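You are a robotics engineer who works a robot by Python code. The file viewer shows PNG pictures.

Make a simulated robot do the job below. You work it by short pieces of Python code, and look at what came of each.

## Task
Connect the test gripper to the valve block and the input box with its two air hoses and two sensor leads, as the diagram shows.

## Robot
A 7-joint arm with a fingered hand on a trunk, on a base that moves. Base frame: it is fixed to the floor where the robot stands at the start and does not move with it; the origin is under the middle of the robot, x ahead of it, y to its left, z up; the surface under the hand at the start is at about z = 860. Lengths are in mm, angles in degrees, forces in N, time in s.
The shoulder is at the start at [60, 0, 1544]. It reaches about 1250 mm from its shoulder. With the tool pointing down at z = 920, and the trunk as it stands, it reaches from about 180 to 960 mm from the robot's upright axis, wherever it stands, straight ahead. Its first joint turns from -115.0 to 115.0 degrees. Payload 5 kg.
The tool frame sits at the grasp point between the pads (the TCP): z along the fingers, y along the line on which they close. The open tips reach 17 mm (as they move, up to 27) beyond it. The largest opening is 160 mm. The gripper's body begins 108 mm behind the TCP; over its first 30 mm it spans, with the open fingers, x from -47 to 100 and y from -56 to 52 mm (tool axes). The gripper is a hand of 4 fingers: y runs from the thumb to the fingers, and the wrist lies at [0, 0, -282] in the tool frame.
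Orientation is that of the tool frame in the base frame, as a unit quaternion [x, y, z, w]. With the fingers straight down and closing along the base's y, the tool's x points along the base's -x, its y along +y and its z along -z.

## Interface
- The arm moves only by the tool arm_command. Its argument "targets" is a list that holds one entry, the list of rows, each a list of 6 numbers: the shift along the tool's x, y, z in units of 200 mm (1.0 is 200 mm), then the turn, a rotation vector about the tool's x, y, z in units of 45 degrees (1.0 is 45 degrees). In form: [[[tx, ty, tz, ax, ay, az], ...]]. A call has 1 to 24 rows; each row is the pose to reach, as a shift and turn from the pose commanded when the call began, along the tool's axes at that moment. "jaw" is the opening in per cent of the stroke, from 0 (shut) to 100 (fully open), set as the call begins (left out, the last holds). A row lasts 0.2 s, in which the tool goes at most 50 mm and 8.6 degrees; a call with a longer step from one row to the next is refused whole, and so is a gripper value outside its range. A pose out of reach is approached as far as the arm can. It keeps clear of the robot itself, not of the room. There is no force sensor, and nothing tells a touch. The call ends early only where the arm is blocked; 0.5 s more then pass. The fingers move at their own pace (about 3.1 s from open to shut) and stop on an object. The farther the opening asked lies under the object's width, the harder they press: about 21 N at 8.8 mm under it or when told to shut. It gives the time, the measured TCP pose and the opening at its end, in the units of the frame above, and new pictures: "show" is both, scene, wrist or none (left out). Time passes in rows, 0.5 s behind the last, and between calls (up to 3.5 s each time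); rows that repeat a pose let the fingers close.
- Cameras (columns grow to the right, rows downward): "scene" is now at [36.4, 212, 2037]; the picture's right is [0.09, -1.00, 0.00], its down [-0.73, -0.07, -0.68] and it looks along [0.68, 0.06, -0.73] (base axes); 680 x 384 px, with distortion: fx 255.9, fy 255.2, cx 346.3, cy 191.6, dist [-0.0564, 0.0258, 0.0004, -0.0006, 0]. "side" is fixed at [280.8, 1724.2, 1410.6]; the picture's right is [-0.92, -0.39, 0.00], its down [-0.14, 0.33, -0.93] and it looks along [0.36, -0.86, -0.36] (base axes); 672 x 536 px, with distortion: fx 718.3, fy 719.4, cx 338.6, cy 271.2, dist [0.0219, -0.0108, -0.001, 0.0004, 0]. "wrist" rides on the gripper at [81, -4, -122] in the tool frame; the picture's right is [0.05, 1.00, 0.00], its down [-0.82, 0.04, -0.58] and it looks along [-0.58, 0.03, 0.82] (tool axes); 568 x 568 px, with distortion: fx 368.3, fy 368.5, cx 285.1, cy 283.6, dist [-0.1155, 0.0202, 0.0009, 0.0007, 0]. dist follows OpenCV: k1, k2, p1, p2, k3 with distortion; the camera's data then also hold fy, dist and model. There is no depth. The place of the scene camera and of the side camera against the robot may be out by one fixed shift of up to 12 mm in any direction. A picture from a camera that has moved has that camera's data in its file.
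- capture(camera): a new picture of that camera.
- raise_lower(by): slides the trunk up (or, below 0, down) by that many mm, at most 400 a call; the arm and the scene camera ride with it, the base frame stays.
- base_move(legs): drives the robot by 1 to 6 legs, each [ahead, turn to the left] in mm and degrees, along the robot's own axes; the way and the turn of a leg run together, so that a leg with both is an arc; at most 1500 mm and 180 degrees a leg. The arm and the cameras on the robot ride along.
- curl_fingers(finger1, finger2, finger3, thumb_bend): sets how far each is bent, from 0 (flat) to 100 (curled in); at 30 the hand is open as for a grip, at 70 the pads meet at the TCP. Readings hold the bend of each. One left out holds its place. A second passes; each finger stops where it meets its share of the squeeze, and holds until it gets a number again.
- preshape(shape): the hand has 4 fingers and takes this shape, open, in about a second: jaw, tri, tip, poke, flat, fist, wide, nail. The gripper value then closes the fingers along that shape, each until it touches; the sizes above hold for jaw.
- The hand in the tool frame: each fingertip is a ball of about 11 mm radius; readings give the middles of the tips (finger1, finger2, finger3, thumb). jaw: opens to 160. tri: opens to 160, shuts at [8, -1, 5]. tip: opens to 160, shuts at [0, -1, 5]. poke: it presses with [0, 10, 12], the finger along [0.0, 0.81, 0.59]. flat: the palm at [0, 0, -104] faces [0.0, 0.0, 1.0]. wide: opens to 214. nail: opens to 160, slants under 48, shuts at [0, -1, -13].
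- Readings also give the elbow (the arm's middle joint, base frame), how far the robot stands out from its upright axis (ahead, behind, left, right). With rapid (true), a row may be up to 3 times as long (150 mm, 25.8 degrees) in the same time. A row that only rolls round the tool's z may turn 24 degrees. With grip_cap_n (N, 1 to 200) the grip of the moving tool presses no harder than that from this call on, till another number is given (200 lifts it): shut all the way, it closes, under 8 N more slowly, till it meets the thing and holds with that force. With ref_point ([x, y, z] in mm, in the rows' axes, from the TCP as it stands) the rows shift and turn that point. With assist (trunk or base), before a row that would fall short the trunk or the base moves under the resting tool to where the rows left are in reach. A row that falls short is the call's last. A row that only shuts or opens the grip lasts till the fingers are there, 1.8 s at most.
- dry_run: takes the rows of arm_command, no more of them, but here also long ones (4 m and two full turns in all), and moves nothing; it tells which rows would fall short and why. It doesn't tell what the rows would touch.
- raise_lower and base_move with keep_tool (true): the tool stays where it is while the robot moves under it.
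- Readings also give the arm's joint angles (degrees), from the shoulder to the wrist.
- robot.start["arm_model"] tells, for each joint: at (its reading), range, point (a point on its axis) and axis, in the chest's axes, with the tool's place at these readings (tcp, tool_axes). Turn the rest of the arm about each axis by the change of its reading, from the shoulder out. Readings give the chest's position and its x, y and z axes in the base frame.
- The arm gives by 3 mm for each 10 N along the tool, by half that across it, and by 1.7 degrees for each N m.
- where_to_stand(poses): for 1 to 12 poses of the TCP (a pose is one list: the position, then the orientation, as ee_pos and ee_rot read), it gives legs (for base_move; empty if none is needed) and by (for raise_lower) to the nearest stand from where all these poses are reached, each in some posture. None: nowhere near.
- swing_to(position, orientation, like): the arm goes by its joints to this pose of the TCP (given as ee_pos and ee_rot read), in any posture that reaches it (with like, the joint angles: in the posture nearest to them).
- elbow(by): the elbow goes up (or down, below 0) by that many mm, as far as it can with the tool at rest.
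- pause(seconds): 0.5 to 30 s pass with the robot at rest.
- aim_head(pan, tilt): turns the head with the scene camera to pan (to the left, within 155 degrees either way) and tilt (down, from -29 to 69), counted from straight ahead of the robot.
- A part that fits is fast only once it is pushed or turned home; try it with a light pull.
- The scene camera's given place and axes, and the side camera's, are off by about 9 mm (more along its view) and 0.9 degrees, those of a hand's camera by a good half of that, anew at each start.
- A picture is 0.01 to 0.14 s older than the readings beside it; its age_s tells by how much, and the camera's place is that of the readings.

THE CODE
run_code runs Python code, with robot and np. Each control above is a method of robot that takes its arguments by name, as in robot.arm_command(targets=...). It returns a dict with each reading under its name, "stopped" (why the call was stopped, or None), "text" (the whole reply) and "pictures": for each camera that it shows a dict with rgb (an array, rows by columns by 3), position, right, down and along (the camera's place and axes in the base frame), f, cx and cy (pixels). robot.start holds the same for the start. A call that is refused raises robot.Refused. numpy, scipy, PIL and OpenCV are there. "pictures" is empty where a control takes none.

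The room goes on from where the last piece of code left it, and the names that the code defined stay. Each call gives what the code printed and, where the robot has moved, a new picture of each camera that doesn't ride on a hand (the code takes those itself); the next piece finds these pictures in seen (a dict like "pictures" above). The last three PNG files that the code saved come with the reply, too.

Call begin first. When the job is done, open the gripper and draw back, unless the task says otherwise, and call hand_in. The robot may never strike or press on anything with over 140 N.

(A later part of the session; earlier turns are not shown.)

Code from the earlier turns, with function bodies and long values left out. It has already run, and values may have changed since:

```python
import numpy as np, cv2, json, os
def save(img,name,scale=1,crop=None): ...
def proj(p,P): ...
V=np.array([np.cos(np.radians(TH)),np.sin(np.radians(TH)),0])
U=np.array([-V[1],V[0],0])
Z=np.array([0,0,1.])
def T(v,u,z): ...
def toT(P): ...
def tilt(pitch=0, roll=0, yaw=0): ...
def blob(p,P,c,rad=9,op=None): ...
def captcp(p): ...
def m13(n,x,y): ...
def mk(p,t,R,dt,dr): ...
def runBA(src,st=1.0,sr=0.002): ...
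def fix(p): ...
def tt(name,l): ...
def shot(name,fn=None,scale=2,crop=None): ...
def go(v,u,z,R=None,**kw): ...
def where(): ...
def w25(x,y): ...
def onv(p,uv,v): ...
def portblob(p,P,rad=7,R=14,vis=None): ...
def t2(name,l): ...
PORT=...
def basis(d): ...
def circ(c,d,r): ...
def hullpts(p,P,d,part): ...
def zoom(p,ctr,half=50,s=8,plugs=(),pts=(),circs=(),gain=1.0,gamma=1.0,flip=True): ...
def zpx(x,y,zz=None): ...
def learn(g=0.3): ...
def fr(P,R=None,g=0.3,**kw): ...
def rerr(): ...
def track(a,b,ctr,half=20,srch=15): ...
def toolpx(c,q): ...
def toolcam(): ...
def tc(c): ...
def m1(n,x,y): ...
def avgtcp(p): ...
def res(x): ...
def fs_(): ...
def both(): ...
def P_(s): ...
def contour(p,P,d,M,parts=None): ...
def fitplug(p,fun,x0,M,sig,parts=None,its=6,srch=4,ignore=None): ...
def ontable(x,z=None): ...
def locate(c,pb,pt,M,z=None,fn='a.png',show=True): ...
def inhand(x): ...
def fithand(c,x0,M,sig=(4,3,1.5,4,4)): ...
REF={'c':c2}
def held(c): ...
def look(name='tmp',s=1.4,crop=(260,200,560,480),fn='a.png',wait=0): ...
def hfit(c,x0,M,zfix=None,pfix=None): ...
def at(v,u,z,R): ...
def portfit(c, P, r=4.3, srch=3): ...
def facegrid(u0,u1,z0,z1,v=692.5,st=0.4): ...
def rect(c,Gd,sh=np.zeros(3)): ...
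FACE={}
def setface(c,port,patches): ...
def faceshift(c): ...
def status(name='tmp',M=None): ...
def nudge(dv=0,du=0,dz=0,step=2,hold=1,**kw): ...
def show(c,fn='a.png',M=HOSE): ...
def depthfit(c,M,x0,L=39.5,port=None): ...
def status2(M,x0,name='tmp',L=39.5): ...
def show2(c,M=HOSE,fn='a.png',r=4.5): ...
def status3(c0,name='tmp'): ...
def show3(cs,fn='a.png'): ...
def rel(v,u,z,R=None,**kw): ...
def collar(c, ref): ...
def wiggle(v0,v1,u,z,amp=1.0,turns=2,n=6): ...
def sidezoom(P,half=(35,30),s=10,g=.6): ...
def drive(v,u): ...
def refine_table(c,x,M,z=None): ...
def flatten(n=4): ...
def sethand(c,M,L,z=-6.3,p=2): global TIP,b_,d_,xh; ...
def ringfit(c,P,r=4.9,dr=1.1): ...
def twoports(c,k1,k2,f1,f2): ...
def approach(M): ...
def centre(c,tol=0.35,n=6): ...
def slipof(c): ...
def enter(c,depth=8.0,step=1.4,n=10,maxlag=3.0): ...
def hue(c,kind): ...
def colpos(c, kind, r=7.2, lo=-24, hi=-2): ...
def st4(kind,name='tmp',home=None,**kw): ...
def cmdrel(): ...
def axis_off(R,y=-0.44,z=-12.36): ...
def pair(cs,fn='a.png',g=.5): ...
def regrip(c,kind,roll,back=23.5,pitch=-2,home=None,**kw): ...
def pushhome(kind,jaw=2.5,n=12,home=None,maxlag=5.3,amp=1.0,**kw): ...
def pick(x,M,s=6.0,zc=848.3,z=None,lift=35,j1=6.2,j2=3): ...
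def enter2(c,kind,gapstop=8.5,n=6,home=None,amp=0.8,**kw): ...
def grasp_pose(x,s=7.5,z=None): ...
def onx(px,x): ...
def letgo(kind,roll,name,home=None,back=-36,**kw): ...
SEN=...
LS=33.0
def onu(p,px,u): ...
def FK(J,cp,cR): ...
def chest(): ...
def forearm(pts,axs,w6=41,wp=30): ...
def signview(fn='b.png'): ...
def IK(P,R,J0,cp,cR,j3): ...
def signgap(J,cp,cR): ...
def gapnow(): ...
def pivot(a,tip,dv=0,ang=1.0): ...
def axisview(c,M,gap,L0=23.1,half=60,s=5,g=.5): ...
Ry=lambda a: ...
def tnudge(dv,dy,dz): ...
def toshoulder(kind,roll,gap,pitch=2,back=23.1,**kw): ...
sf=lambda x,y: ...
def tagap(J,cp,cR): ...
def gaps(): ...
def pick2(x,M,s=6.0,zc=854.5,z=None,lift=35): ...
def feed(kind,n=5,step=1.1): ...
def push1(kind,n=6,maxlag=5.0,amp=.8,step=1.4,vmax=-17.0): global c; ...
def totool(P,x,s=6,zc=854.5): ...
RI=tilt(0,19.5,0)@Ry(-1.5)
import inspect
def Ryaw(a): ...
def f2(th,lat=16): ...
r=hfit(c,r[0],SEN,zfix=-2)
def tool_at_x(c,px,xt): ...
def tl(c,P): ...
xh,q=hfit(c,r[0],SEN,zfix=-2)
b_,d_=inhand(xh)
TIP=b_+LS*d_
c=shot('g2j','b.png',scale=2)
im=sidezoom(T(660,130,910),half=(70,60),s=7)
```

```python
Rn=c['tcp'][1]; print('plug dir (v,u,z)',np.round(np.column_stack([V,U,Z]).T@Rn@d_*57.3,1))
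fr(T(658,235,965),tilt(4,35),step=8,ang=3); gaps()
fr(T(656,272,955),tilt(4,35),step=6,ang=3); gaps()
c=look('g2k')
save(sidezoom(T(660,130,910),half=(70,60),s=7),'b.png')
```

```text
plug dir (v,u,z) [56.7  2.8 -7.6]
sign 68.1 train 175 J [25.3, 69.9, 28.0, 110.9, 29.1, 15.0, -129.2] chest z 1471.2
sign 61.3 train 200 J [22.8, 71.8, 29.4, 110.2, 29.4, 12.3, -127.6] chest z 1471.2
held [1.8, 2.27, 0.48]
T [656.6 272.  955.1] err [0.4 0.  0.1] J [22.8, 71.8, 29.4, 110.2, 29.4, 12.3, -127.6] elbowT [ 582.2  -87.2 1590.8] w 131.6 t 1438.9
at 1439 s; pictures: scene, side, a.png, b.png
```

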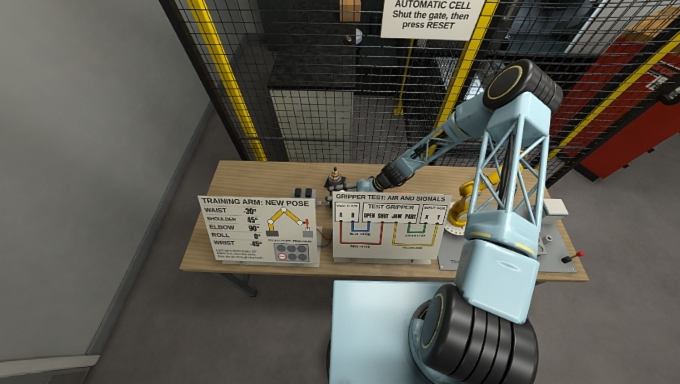

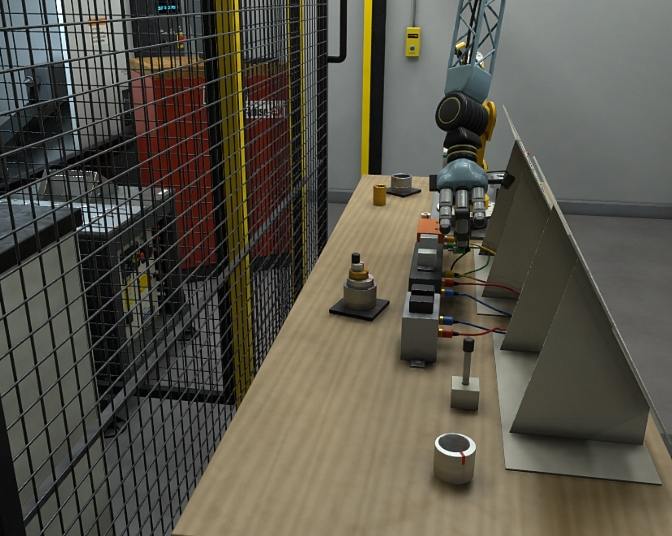

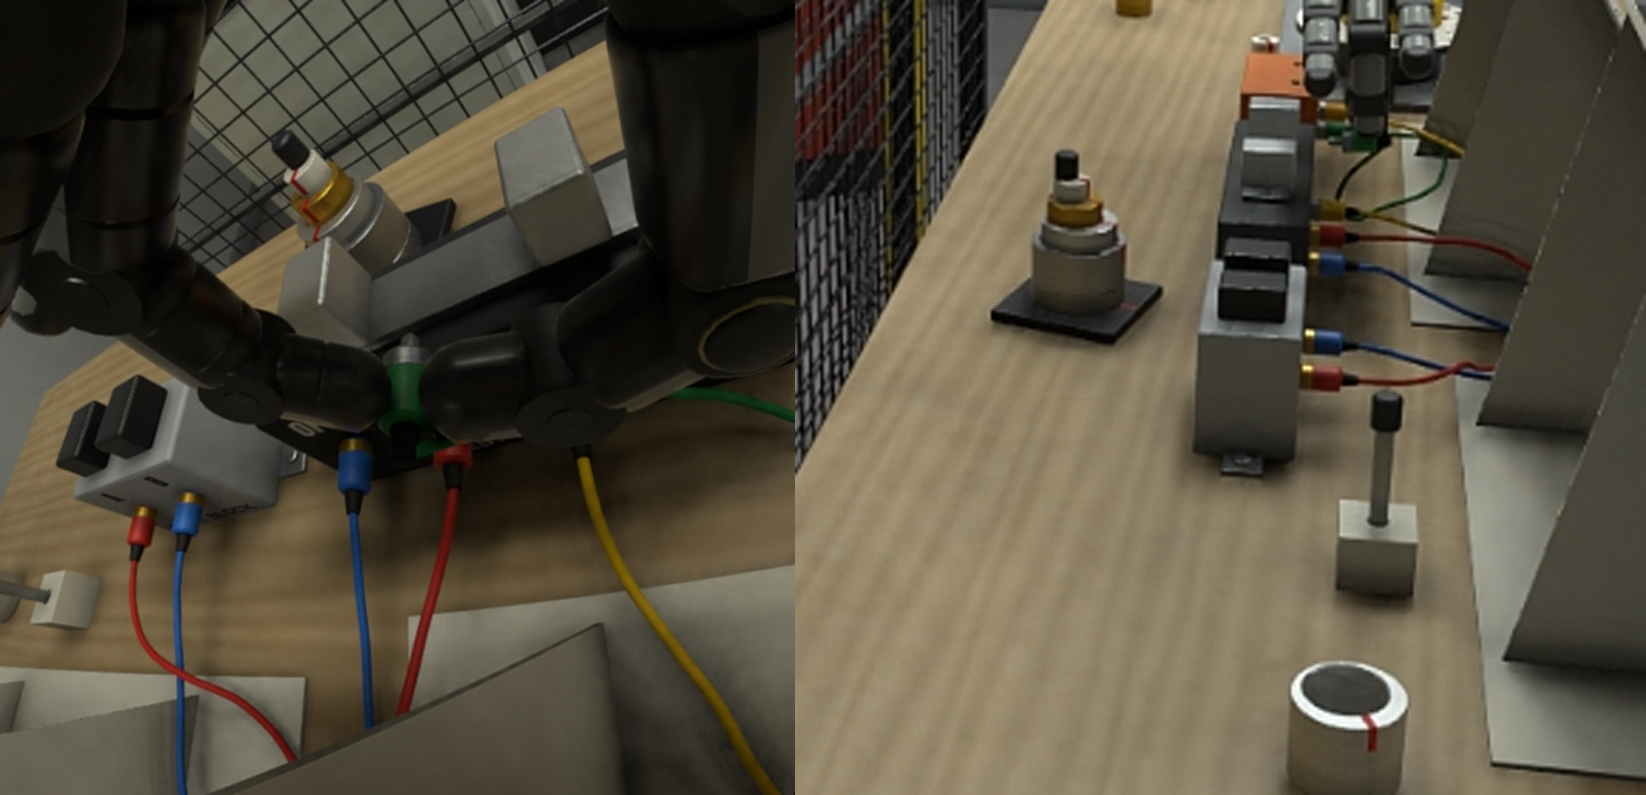

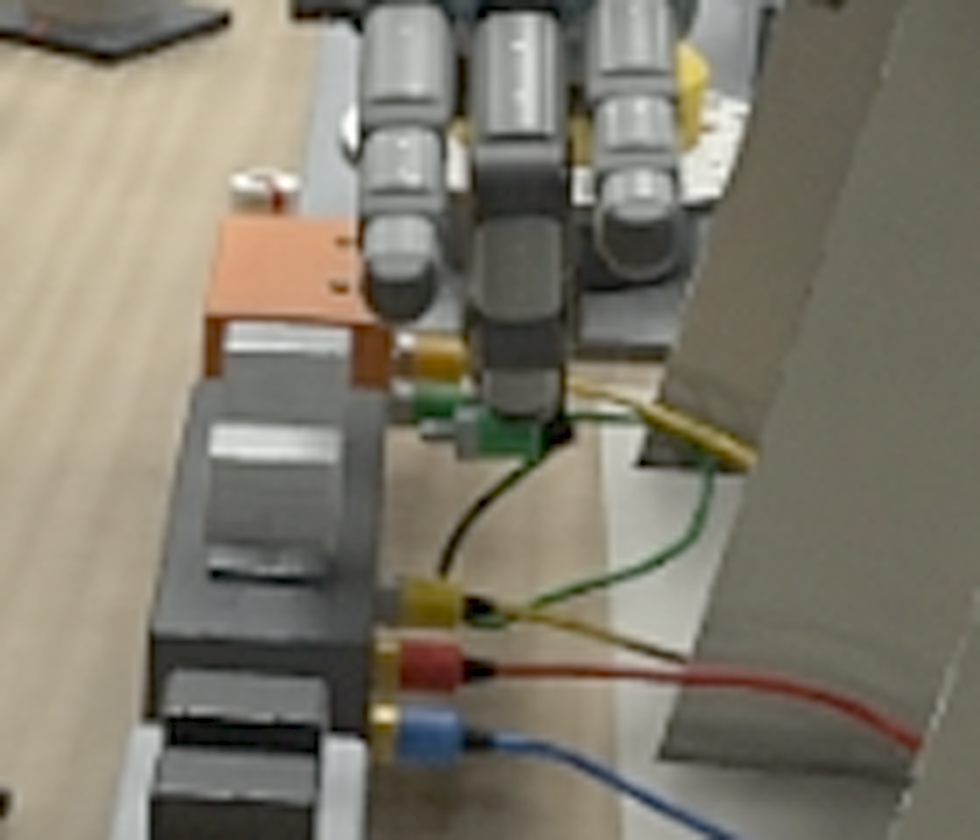

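```python
fr(T(643,255,945),tilt(4,35),step=6,ang=3); gaps()
fr(T(641,215,930),tilt(4,35),step=6,ang=3); gaps()
fr(T(643,194,922),tilt(3,35),step=6,ang=3); gaps()
c=look('g2l')
save(sidezoom(T(660,130,900),half=(70,60),s=7),'b.png')
```

```text
sign 45.7 train 177 J [25.0, 72.7, 29.2, 111.5, 29.8, 11.4, -130.5] chest z 1470.7
sign 36.4 train 138 J [28.0, 73.9, 27.7, 110.5, 27.3, 13.1, -131.8] chest z 1470.7
sign 30.0 train 115 J [30.4, 74.7, 27.6, 110.2, 25.7, 13.0, -133.2] chest z 1470.7
held [1.96, 2.51, 0.48]
T [643.7 193.1 923.1] err [ 0.5 -0.6  0.8] J [30.4, 74.7, 27.6, 110.2, 25.7, 13.0, -133.2] elbowT [ 557.1 -153.  1566.9] w 131.6 t 1443.3
at 1443 s; pictures: scene, side, a.png, b.png
```

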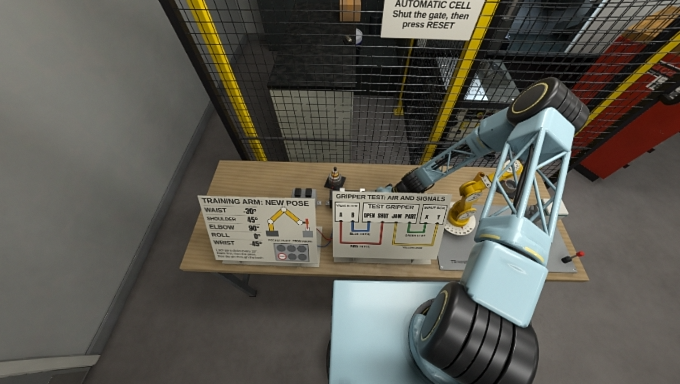

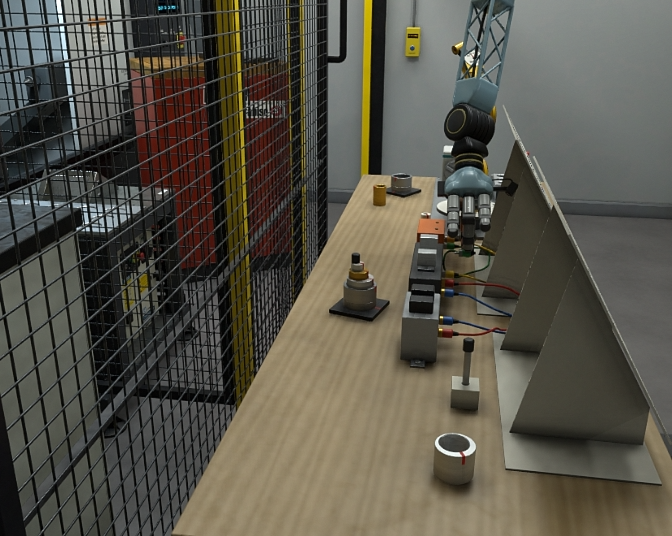

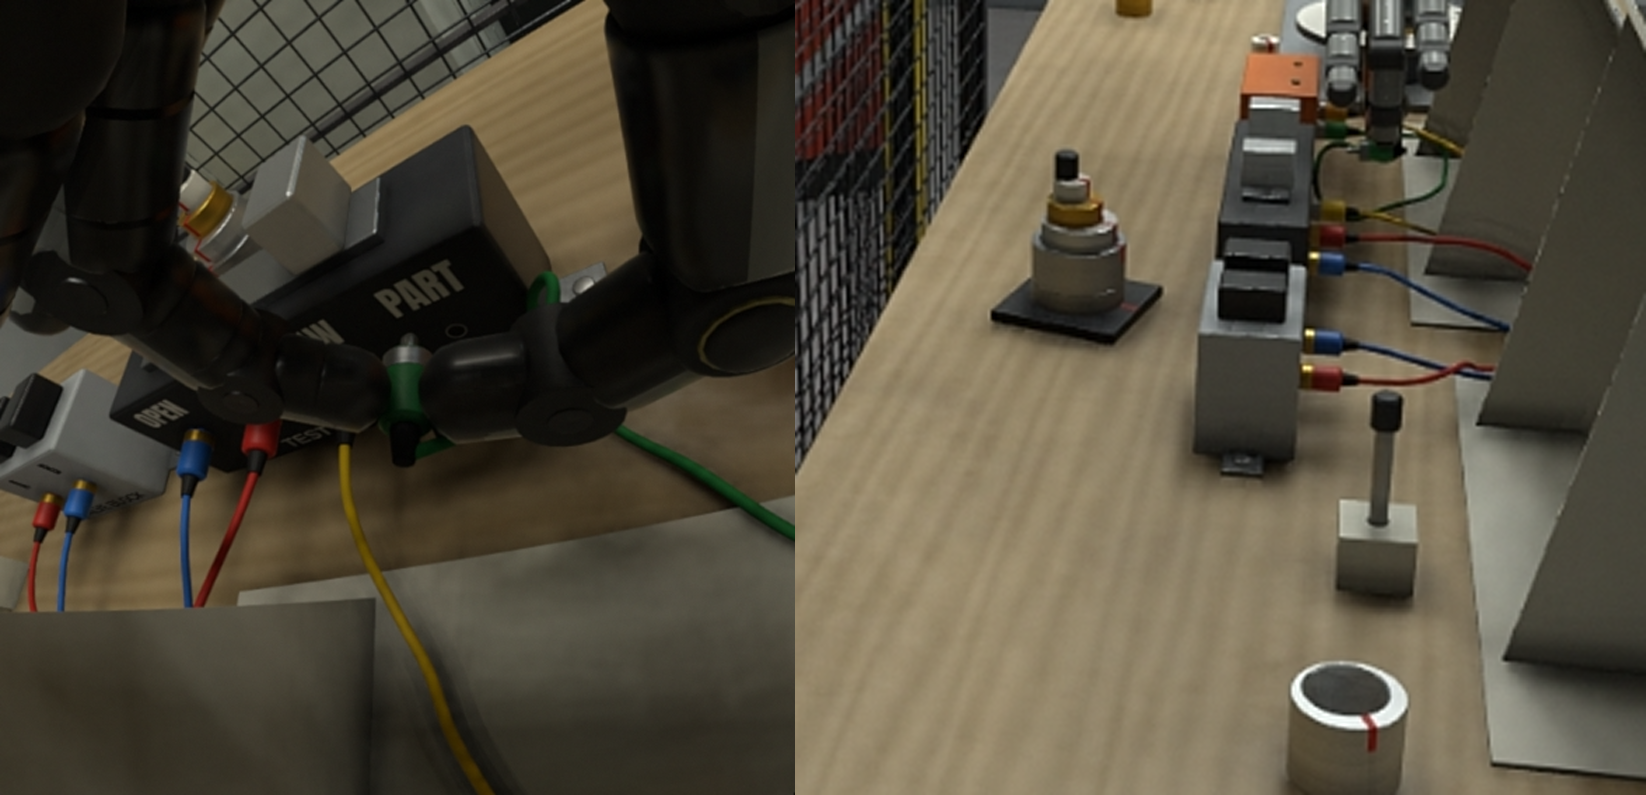

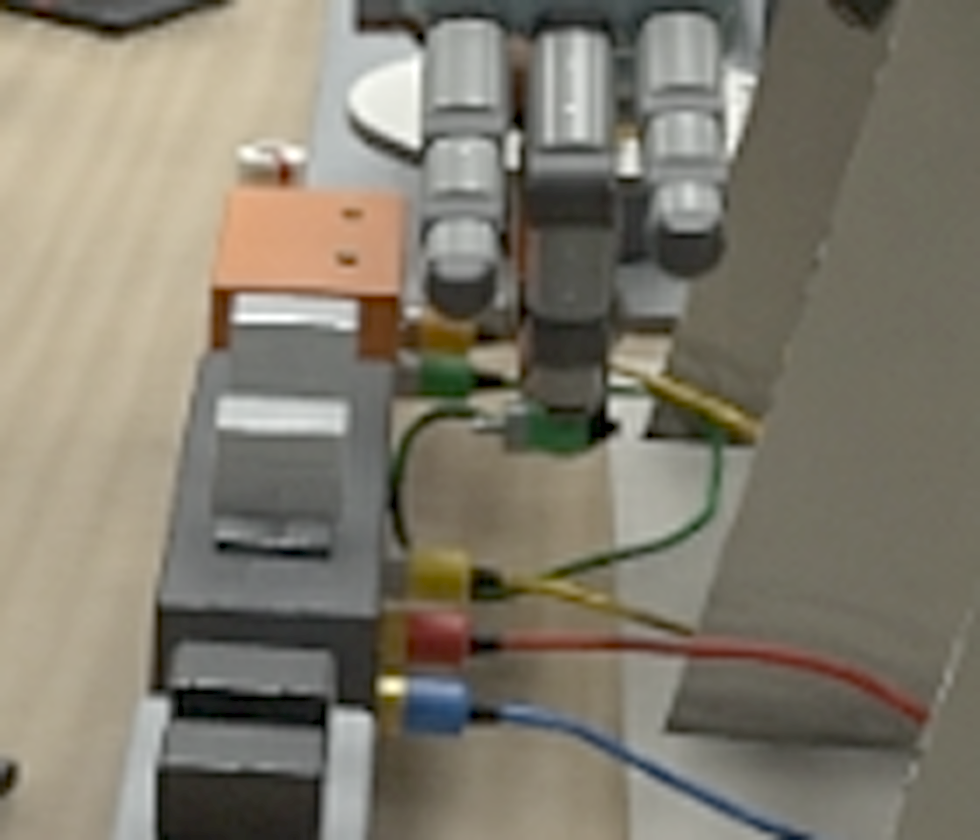

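```python
RI=tilt(1,35)
fr(T(648,187,905),tilt(2,35),step=4,ang=1); gaps()
fr(T(650,187,893),RI,step=4,ang=1); gaps()
c=look('g2m')
save(sidezoom(T(660,160,890),half=(50,42),s=10),'b.png')
```

```text
sign 23.0 train 101 J [31.1, 76.7, 27.4, 108.6, 25.7, 12.6, -135.2] chest z 1472.0
sign 16.3 train 95 J [31.6, 78.3, 27.9, 107.9, 24.9, 11.2, -136.0] chest z 1472.0
held [2.24, 2.63, 0.47]
T [649.5 188.3 892.4] err [-0.3  0.9 -0.4] J [31.6, 78.3, 27.9, 107.9, 24.9, 11.2, -136.0] elbowT [ 559.9 -163.6 1536.2] w 131.6 t 1445.9
at 1446 s; pictures: scene, side, a.png, b.png
```

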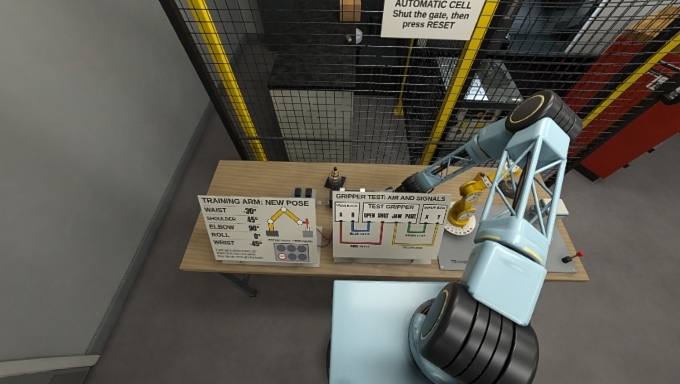

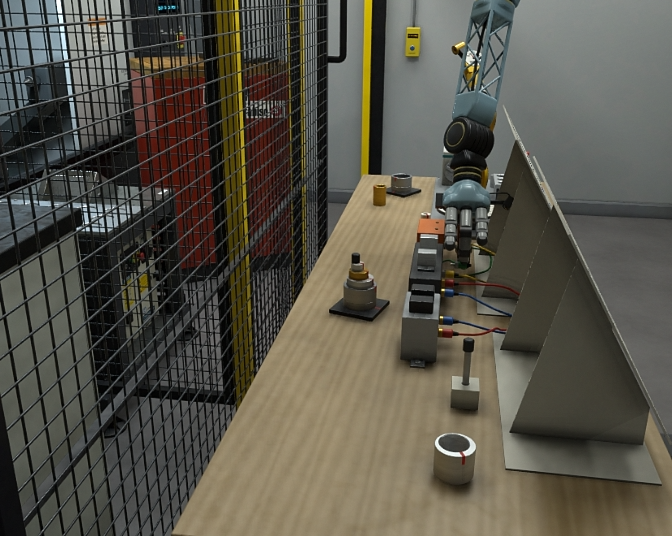

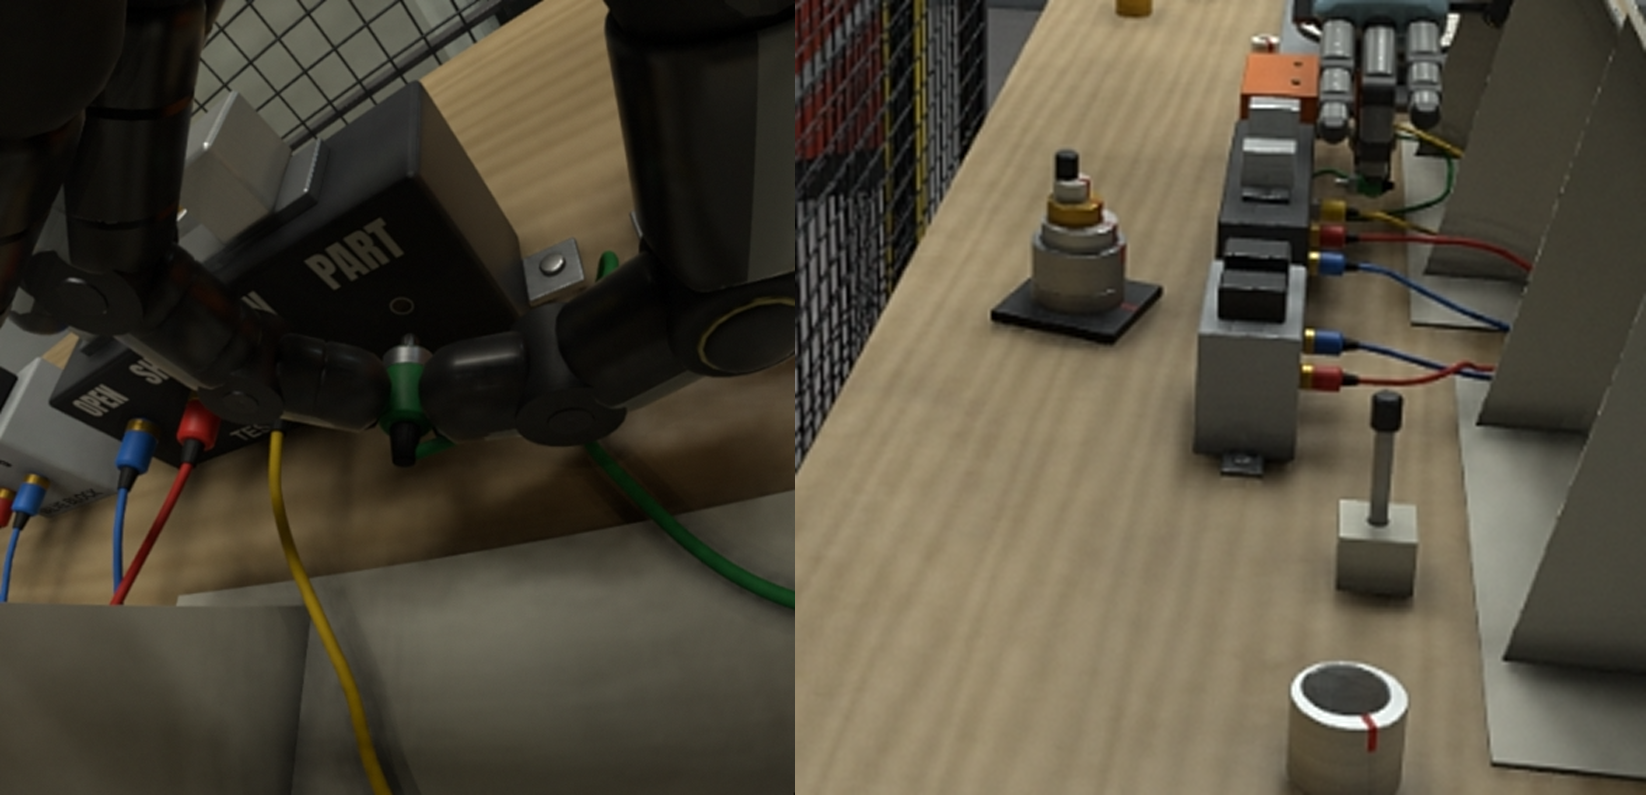

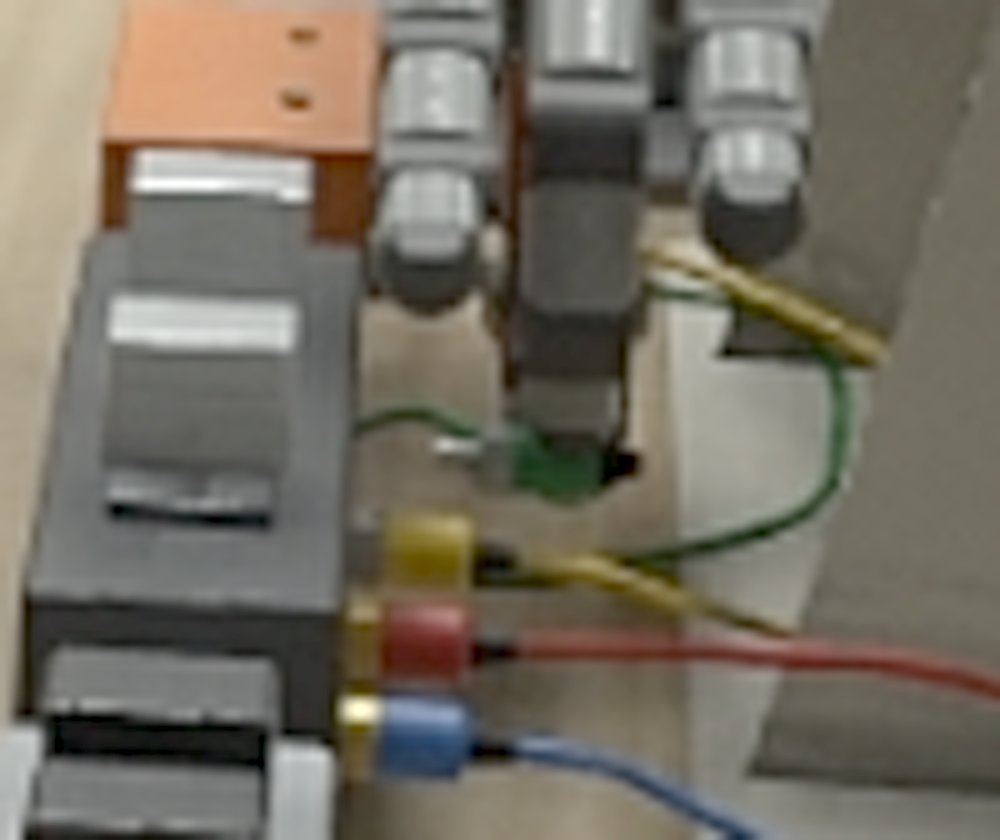

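```python
print(toT(PORT['PART']))
p0=ringfit(c,PORT['PART'],3.6); print('ring from here',p0 if not isinstance(p0,np.ndarray) else toT(p0))
RI=tilt(0.5,35)
fr(at(684,191,891.5,RI),RI,step=3,ang=1); gaps()
c=look('g2n',s=1.4)
p1=ringfit(c,PORT['PART'],3.6); print(p1)
print(hfit(c,xh,SEN,zfix=-2))
```

```text
[692.5 190.  891.5]
ring from here (array([625.5, 353.7, 890.4]), np.float64(3.53), np.float64(-0.96))
sign 21.0 train 99 J [31.2, 78.5, 28.2, 107.1, 24.8, 11.2, -135.7] chest z 1472.0
held [2.28, 2.76, 0.47]
T [656.3 193.4 892.5] err [-0.6  1.2 -0.3] J [31.2, 78.5, 28.2, 107.1, 24.8, 11.2, -135.7] elbowT [ 564.4 -161.3 1535.1] w 131.6 t 1446.8
(array([625.4, 354.2, 890.8]), np.float64(3.54), np.float64(-0.87))
(array([ 6.2, -1.2, -2. ,  4. ,  0.6]), (58, -0.08, 0.48))
at 1447 s; pictures: scene, side, a.png
```

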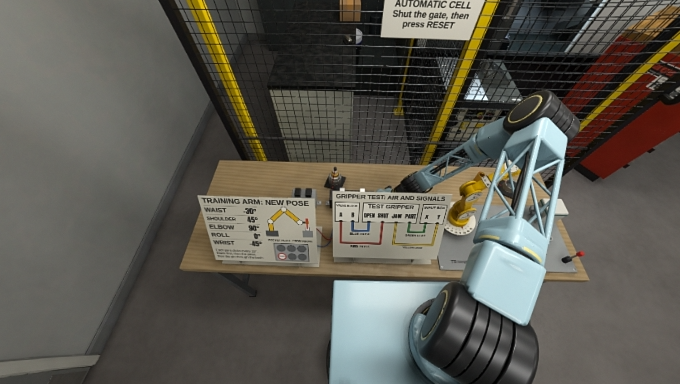

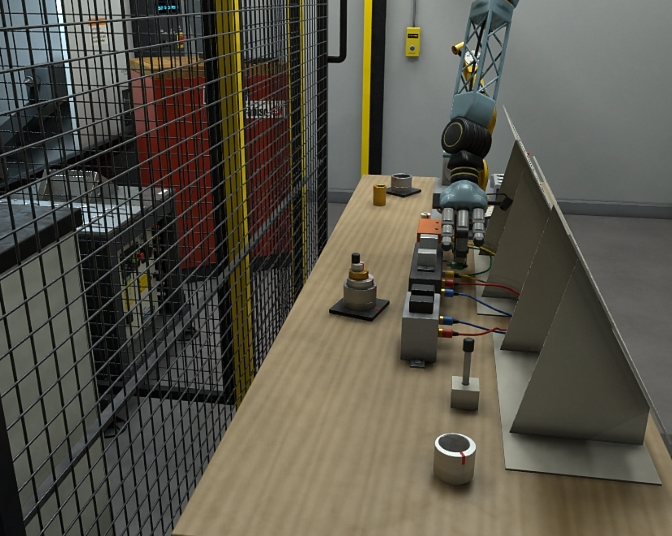

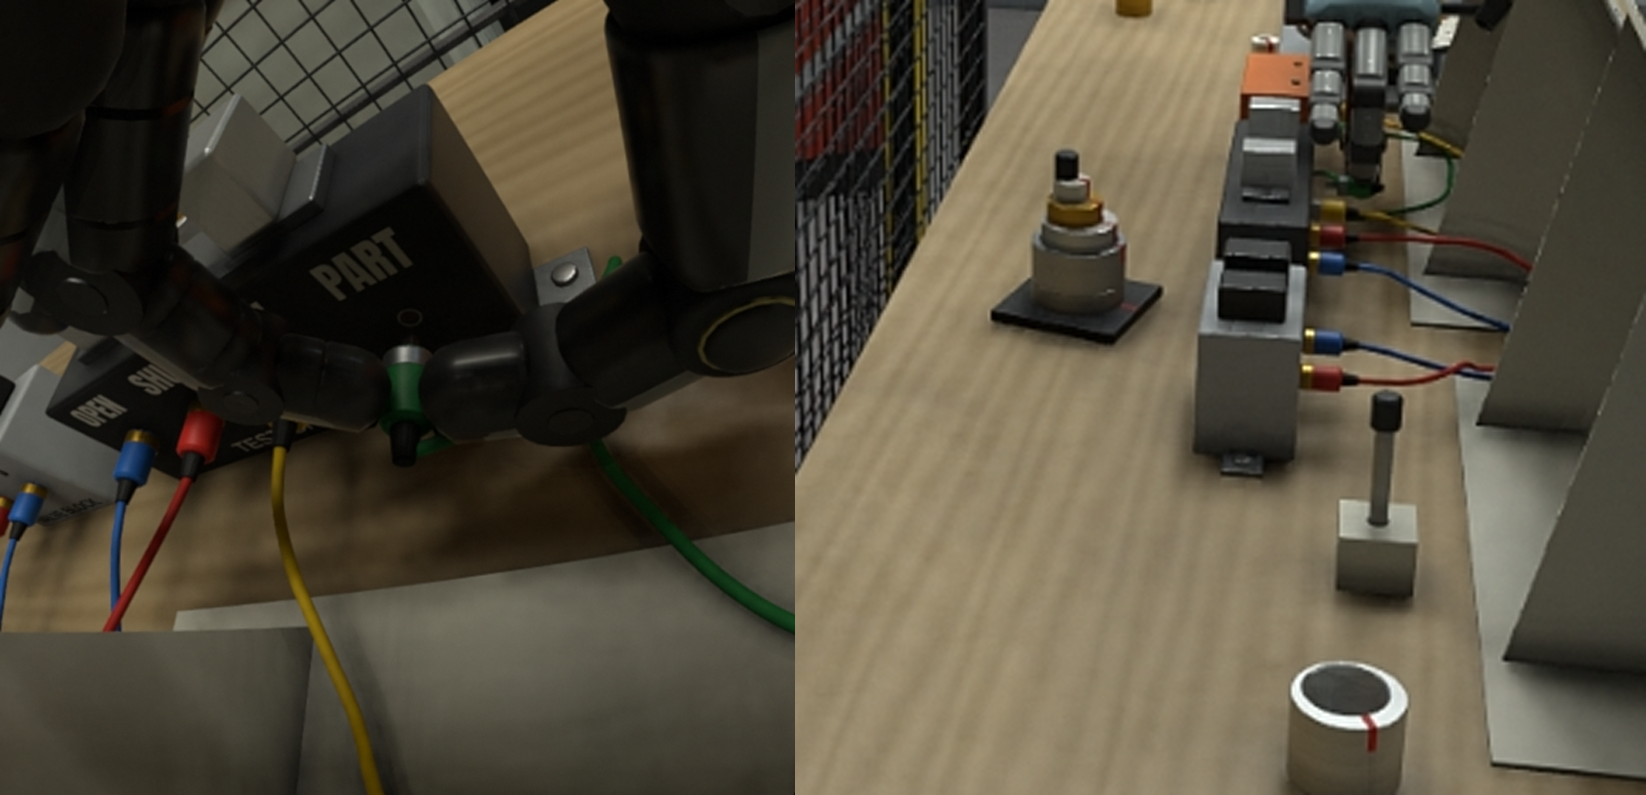

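```python
p1=p1[0]; print(toT(p1))
REF['c']=c; setface(c,p1,[(174,210,901,921)])
c=status('g2o',SEN)
print(FACE.keys())
import cv2
ims=[robot.capture(camera='side')['pictures']['side'] for i in range(4)]
sc=dict(ims[0]); avg=np.mean([i['rgb'].astype(float) for i in ims],0)
Pc=c['tcp'][0]+c['tcp'][1]@(b_+d_*10)
sd=sidezoom(Pc,half=(26,20),s=20); print(type(sd))
save(sd,'b.png')
try:
    a0=proj(sc,Pc-V*20); a1=proj(sc,Pc+V*20); print('level slope',np.degrees(np.arctan2(a0[1]-a1[1],a0[0]-a1[0])))
    dd=c['tcp'][1]@d_; a0=proj(sc,Pc-dd*20); a1=proj(sc,Pc+dd*20); print('model slope',np.degrees(np.arctan2(a0[1]-a1[1],a0[0]-a1[0])))
except Exception as e: print(e)
```

```text
[692.5 192.3 890.8]
cmd tip [-8.8 -0.8  0.6] | seen tip-port [-9.58, -0.72, 0.55] 0.04 | held [0.02, -0.01, 1.0] boot [0.04, -0.01, 0.99] [0.11, 0.06, 0.11]
dict_keys(['c', 'port', 'G', 'ref'])
<class 'numpy.ndarray'>
index 1 is out of bounds for axis 0 with size 1
at 1447 s; pictures: b.png
```

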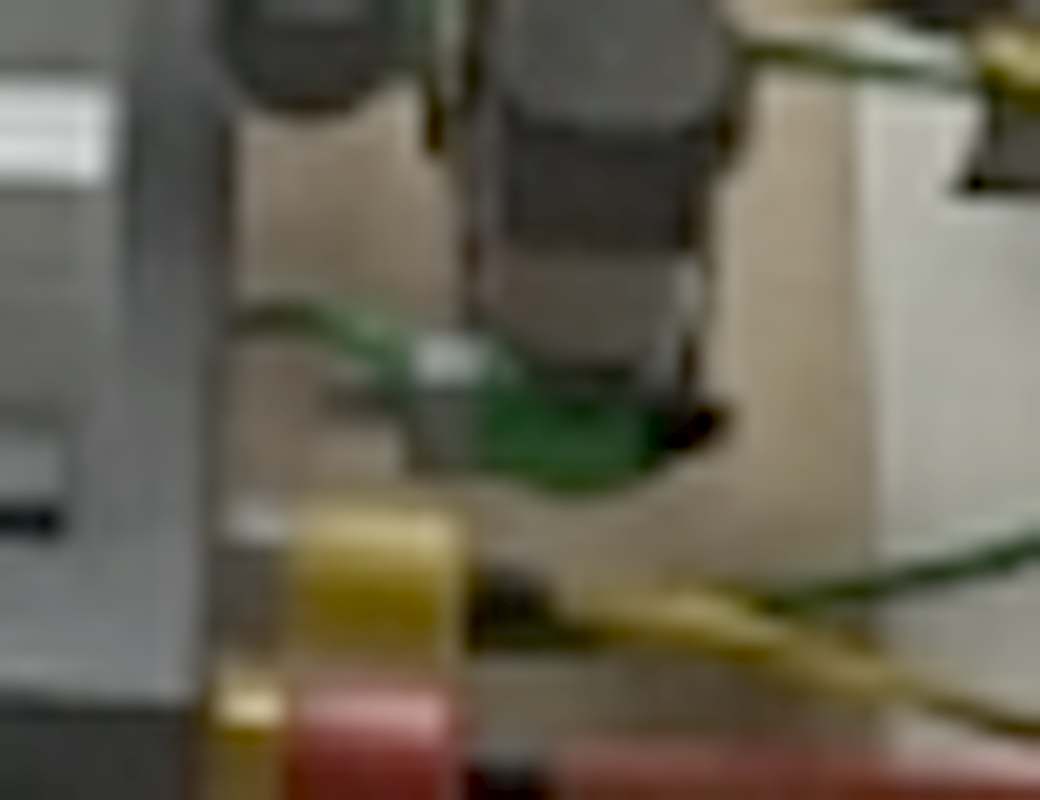

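```python
c=approach(SEN); c=centre(c,n=4)
gaps()
save(np.hstack([zoom(c,proj(c,FACE['port']-V*8)[0],45,10) if False else axisview(c,SEN,12)]),'b.png') if False else None
pair([c],'b.png')
```

```text
cmd tip [-8.8 -0.8  0.6] | seen tip-port [-9.58, -0.72, 0.56] 0.04 | held [0.0, 0.0, 1.0] boot [0.06, 0.0, 0.99] [0.11, 0.06, 0.11]
cmd tip [-4.2 -0.1  0.1] | seen tip-port [-3.94, -0.06, 0.36] 0.1 | held [-0.03, 0.09, 0.99] boot [-0.01, -0.32, 0.97] [0.11, 0.09, 0.01]
cmd tip [-1.7 -0.  -0.2] | seen tip-port [-2.03, 0.08, 0.01] 0.1 | held [0.06, -0.08, 0.99] boot [0.1, -0.09, 0.97] [0.11, 0.09, 0.01]
sign 26.4 train 101 J [30.6, 78.5, 28.0, 106.1, 24.8, 12.0, -135.2] chest z 1472.0
at 1448 s; pictures: scene, side, a.png, b.png
```

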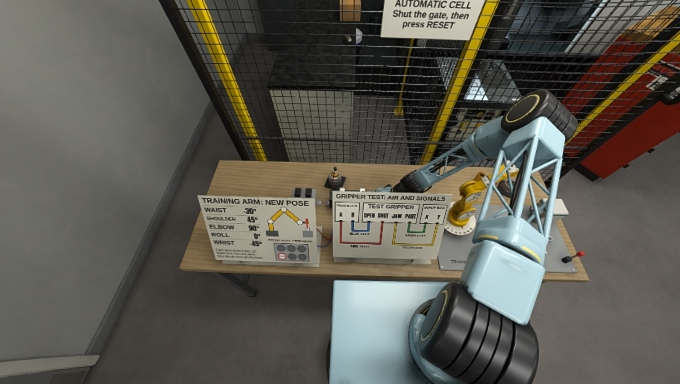

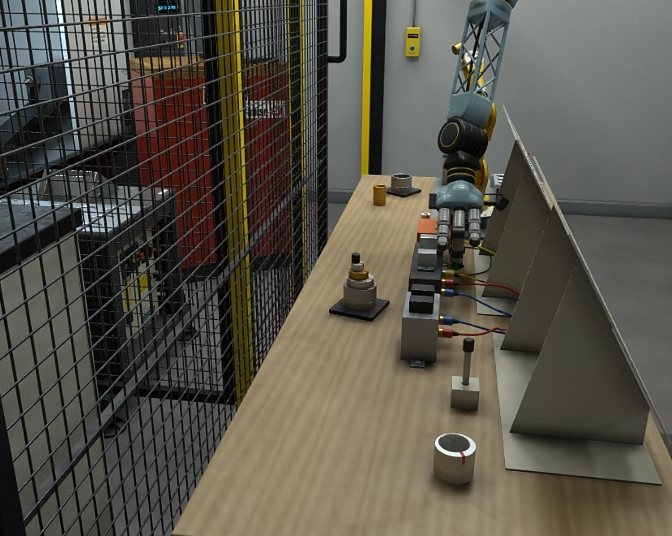

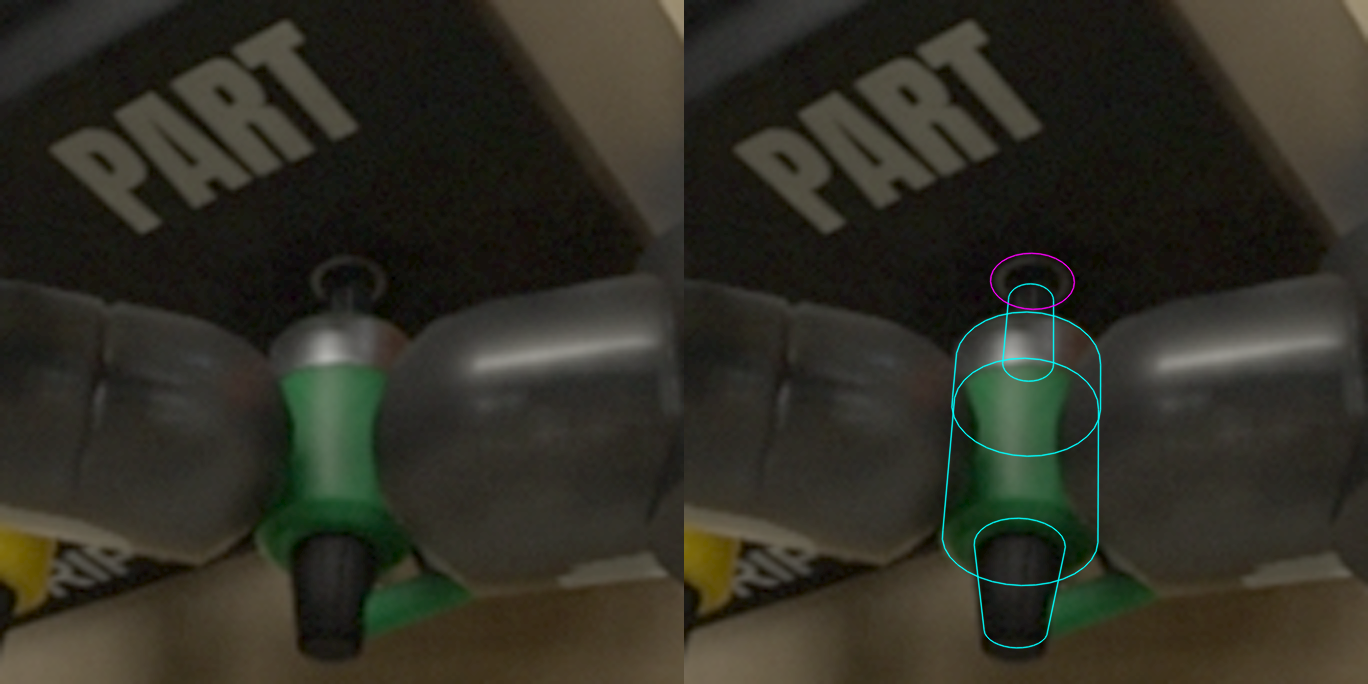

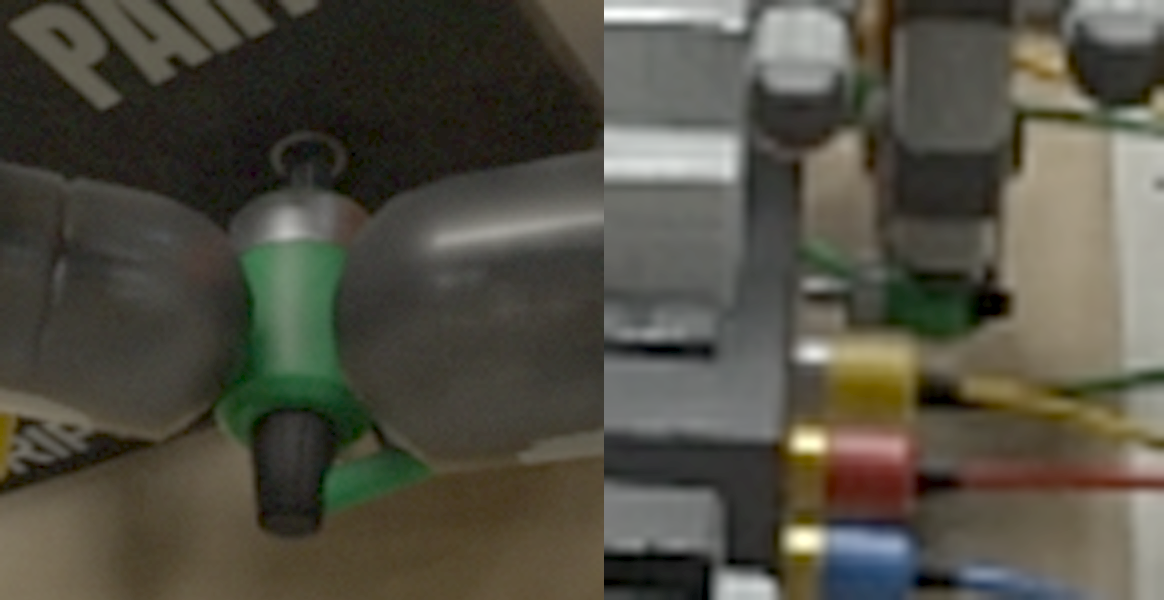

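```python
c=feed('green',5)
```

```text
cmd [-27.5   0.6   1.2] seen [-27.8   0.7   1.4] 0.11 lag 0.3 GAP 9.3 tips 13.8 -16.8 spare [0.0, 8.0]
  slip [0.25, -0.19, 0.98] [0.1, -0.02, -0.03]
cmd [-26.4   0.6   1.2] seen [-27.1   0.7   1.5] 0.12 lag 0.7 GAP 8.5 tips 13.8 -16.8 spare [0.0, 8.0]
  slip [0.26, -0.23, 0.97] [0.1, -0.02, -0.03]
cmd [-25.3   0.6   1.2] seen [-26.4   0.7   1.5] 0.13 lag 1.1 GAP 7.9 tips 13.8 -16.8 spare [0.0, 8.0]
  slip [0.29, -0.24, 0.97] [0.1, -0.02, -0.03]
cmd [-24.2   0.6   1.2] seen [-25.7   0.7   1.5] 0.14 lag 1.5 GAP 7.2 tips 13.8 -16.8 spare [0.0, 8.0]
  slip [0.07, -0.25, 0.98] [0.11, 0.09, 0.01]
cmd [-23.1   0.6   1.2] seen [-25.2   0.7   1.5] 0.16 lag 2.1 GAP 6.7 tips 13.8 -16.8 spare [0.0, 8.0]
  slip [0.15, -0.29, 0.98] [0.11, 0.09, 0.01]
at 1451 s; pictures: scene, side, a.png
```

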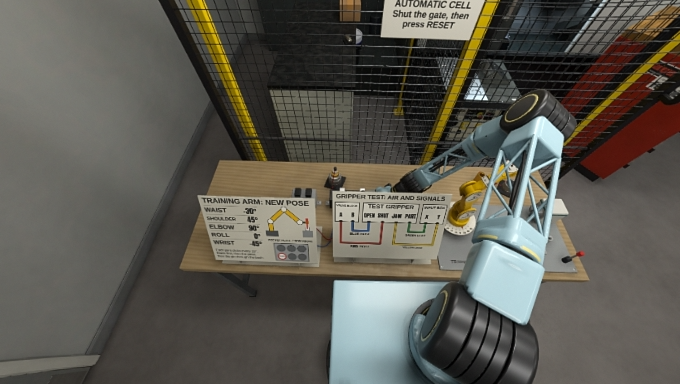

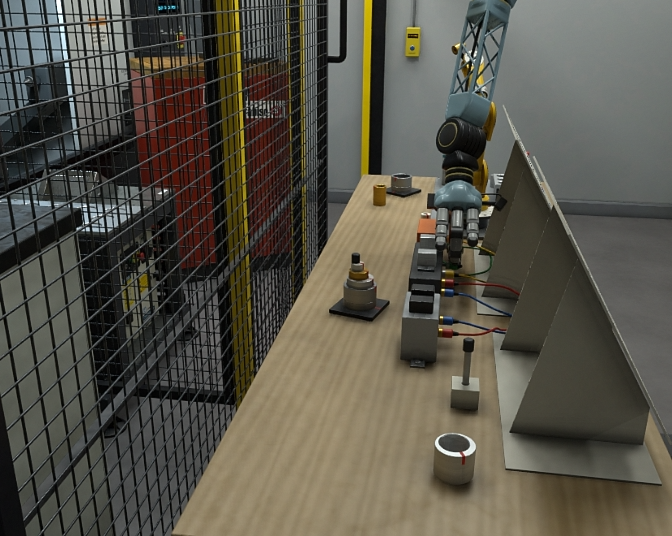

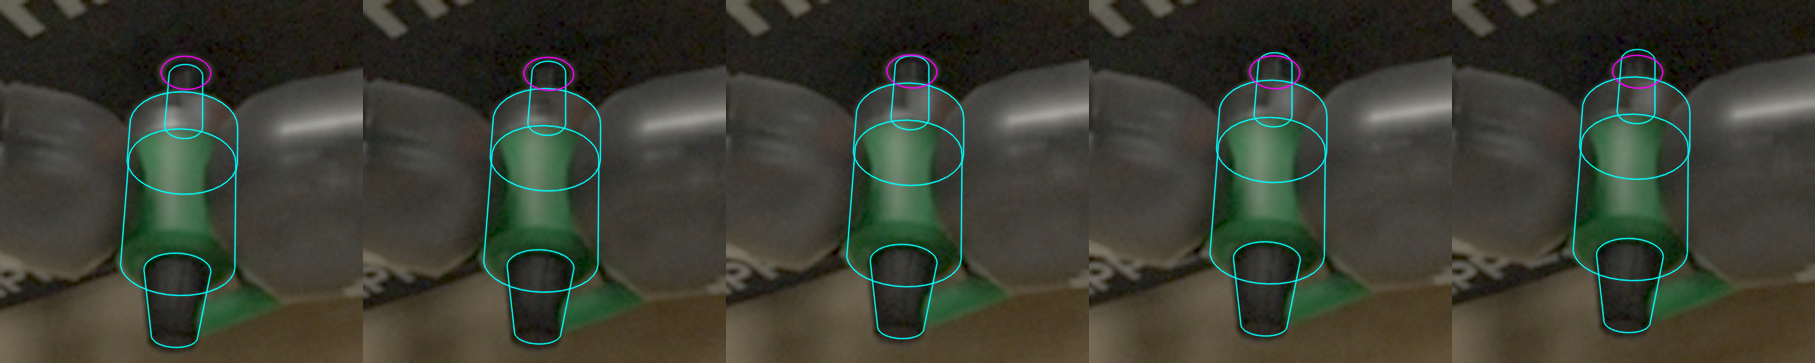

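```python
pair([c],'b.png')
save(sidezoom(FACE['port']-V*20,half=(26,20),s=20),'a.png')
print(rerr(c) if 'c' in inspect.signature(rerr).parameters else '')
```

```text
at 1451 s; pictures: b.png, a.png
```

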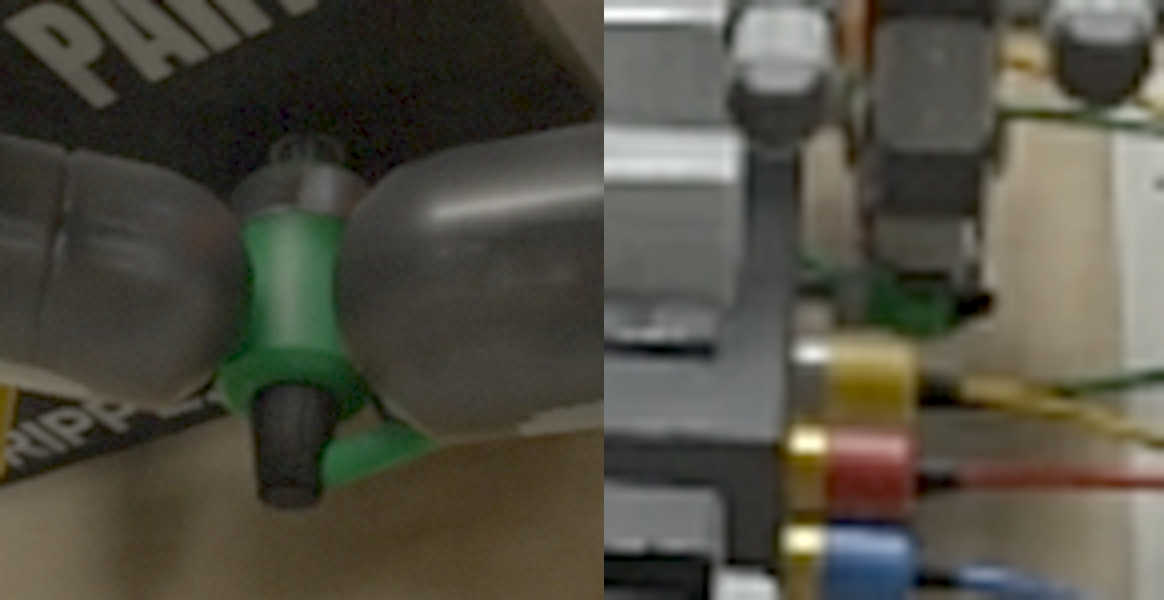

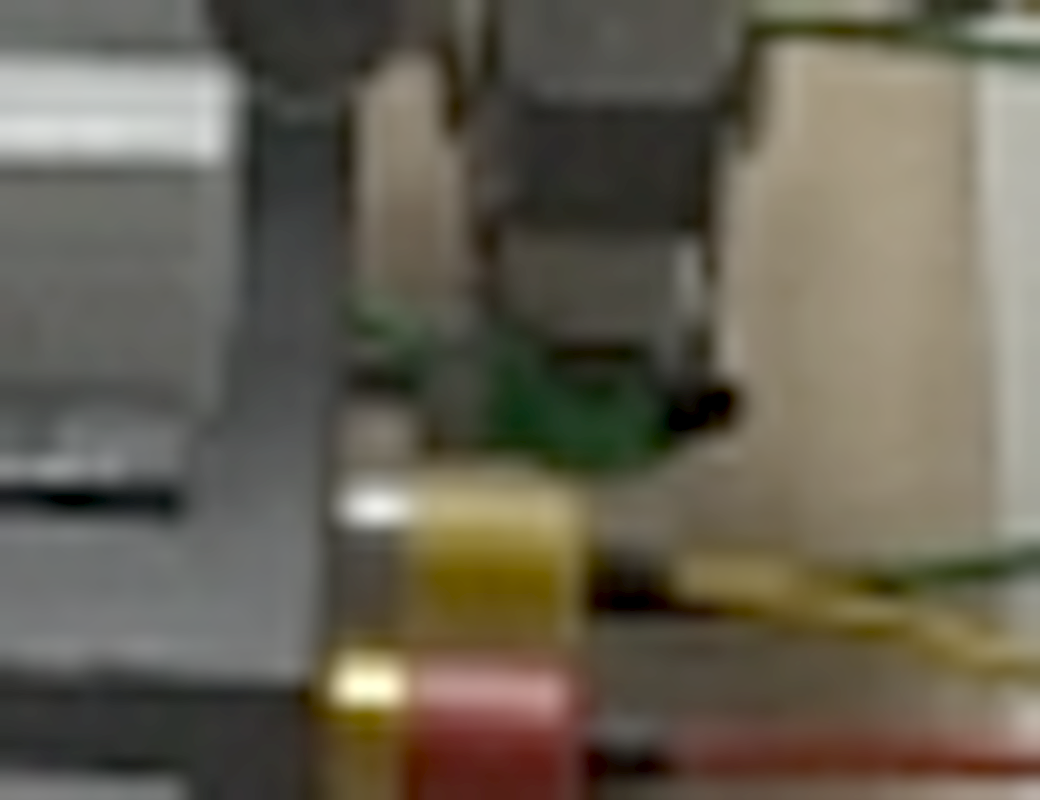

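```python
c=push1('green',4,maxlag=5.0,amp=.9,step=1.2,vmax=-15.5)
```

```text
cmd [-21.9   0.6   1.2] seen [-24.3   0.6   1.4] 0.21 lag 2.4 GAP 5.8 tips 13.8 -16.8 spare [0.0, 7.0]
  slip [-0.28, -0.8, 0.97] [0.17, -0.28, 0.01]
cmd [-20.7   0.6   1.2] seen [-23.9   0.9   1.1] 0.23 lag 3.2 GAP 5.8 tips 13.8 -17.0 spare [0.0, 7.0]
  slip [-0.22, -1.25, 0.97] [0.07, -0.27, 0.01]
cmd [-19.5   0.6   1.2] seen [-21.8   0.2   2.1] 0.33 lag 2.3 GAP 4.4 tips 13.8 -17.0 spare [0.0, 7.0]
  slip [-0.03, -3.22, 0.97] [0.07, -0.27, 0.01]
cmd [-18.3   0.6   1.2] seen [-21.5   0.5   1.8] 0.34 lag 3.2 GAP 4.3 tips 13.8 -17.0 spare [0.0, 7.0]
  slip [-0.14, -3.81, 0.97] [0.07, -0.27, 0.01]
at 1463 s; pictures: scene, side, a.png
```

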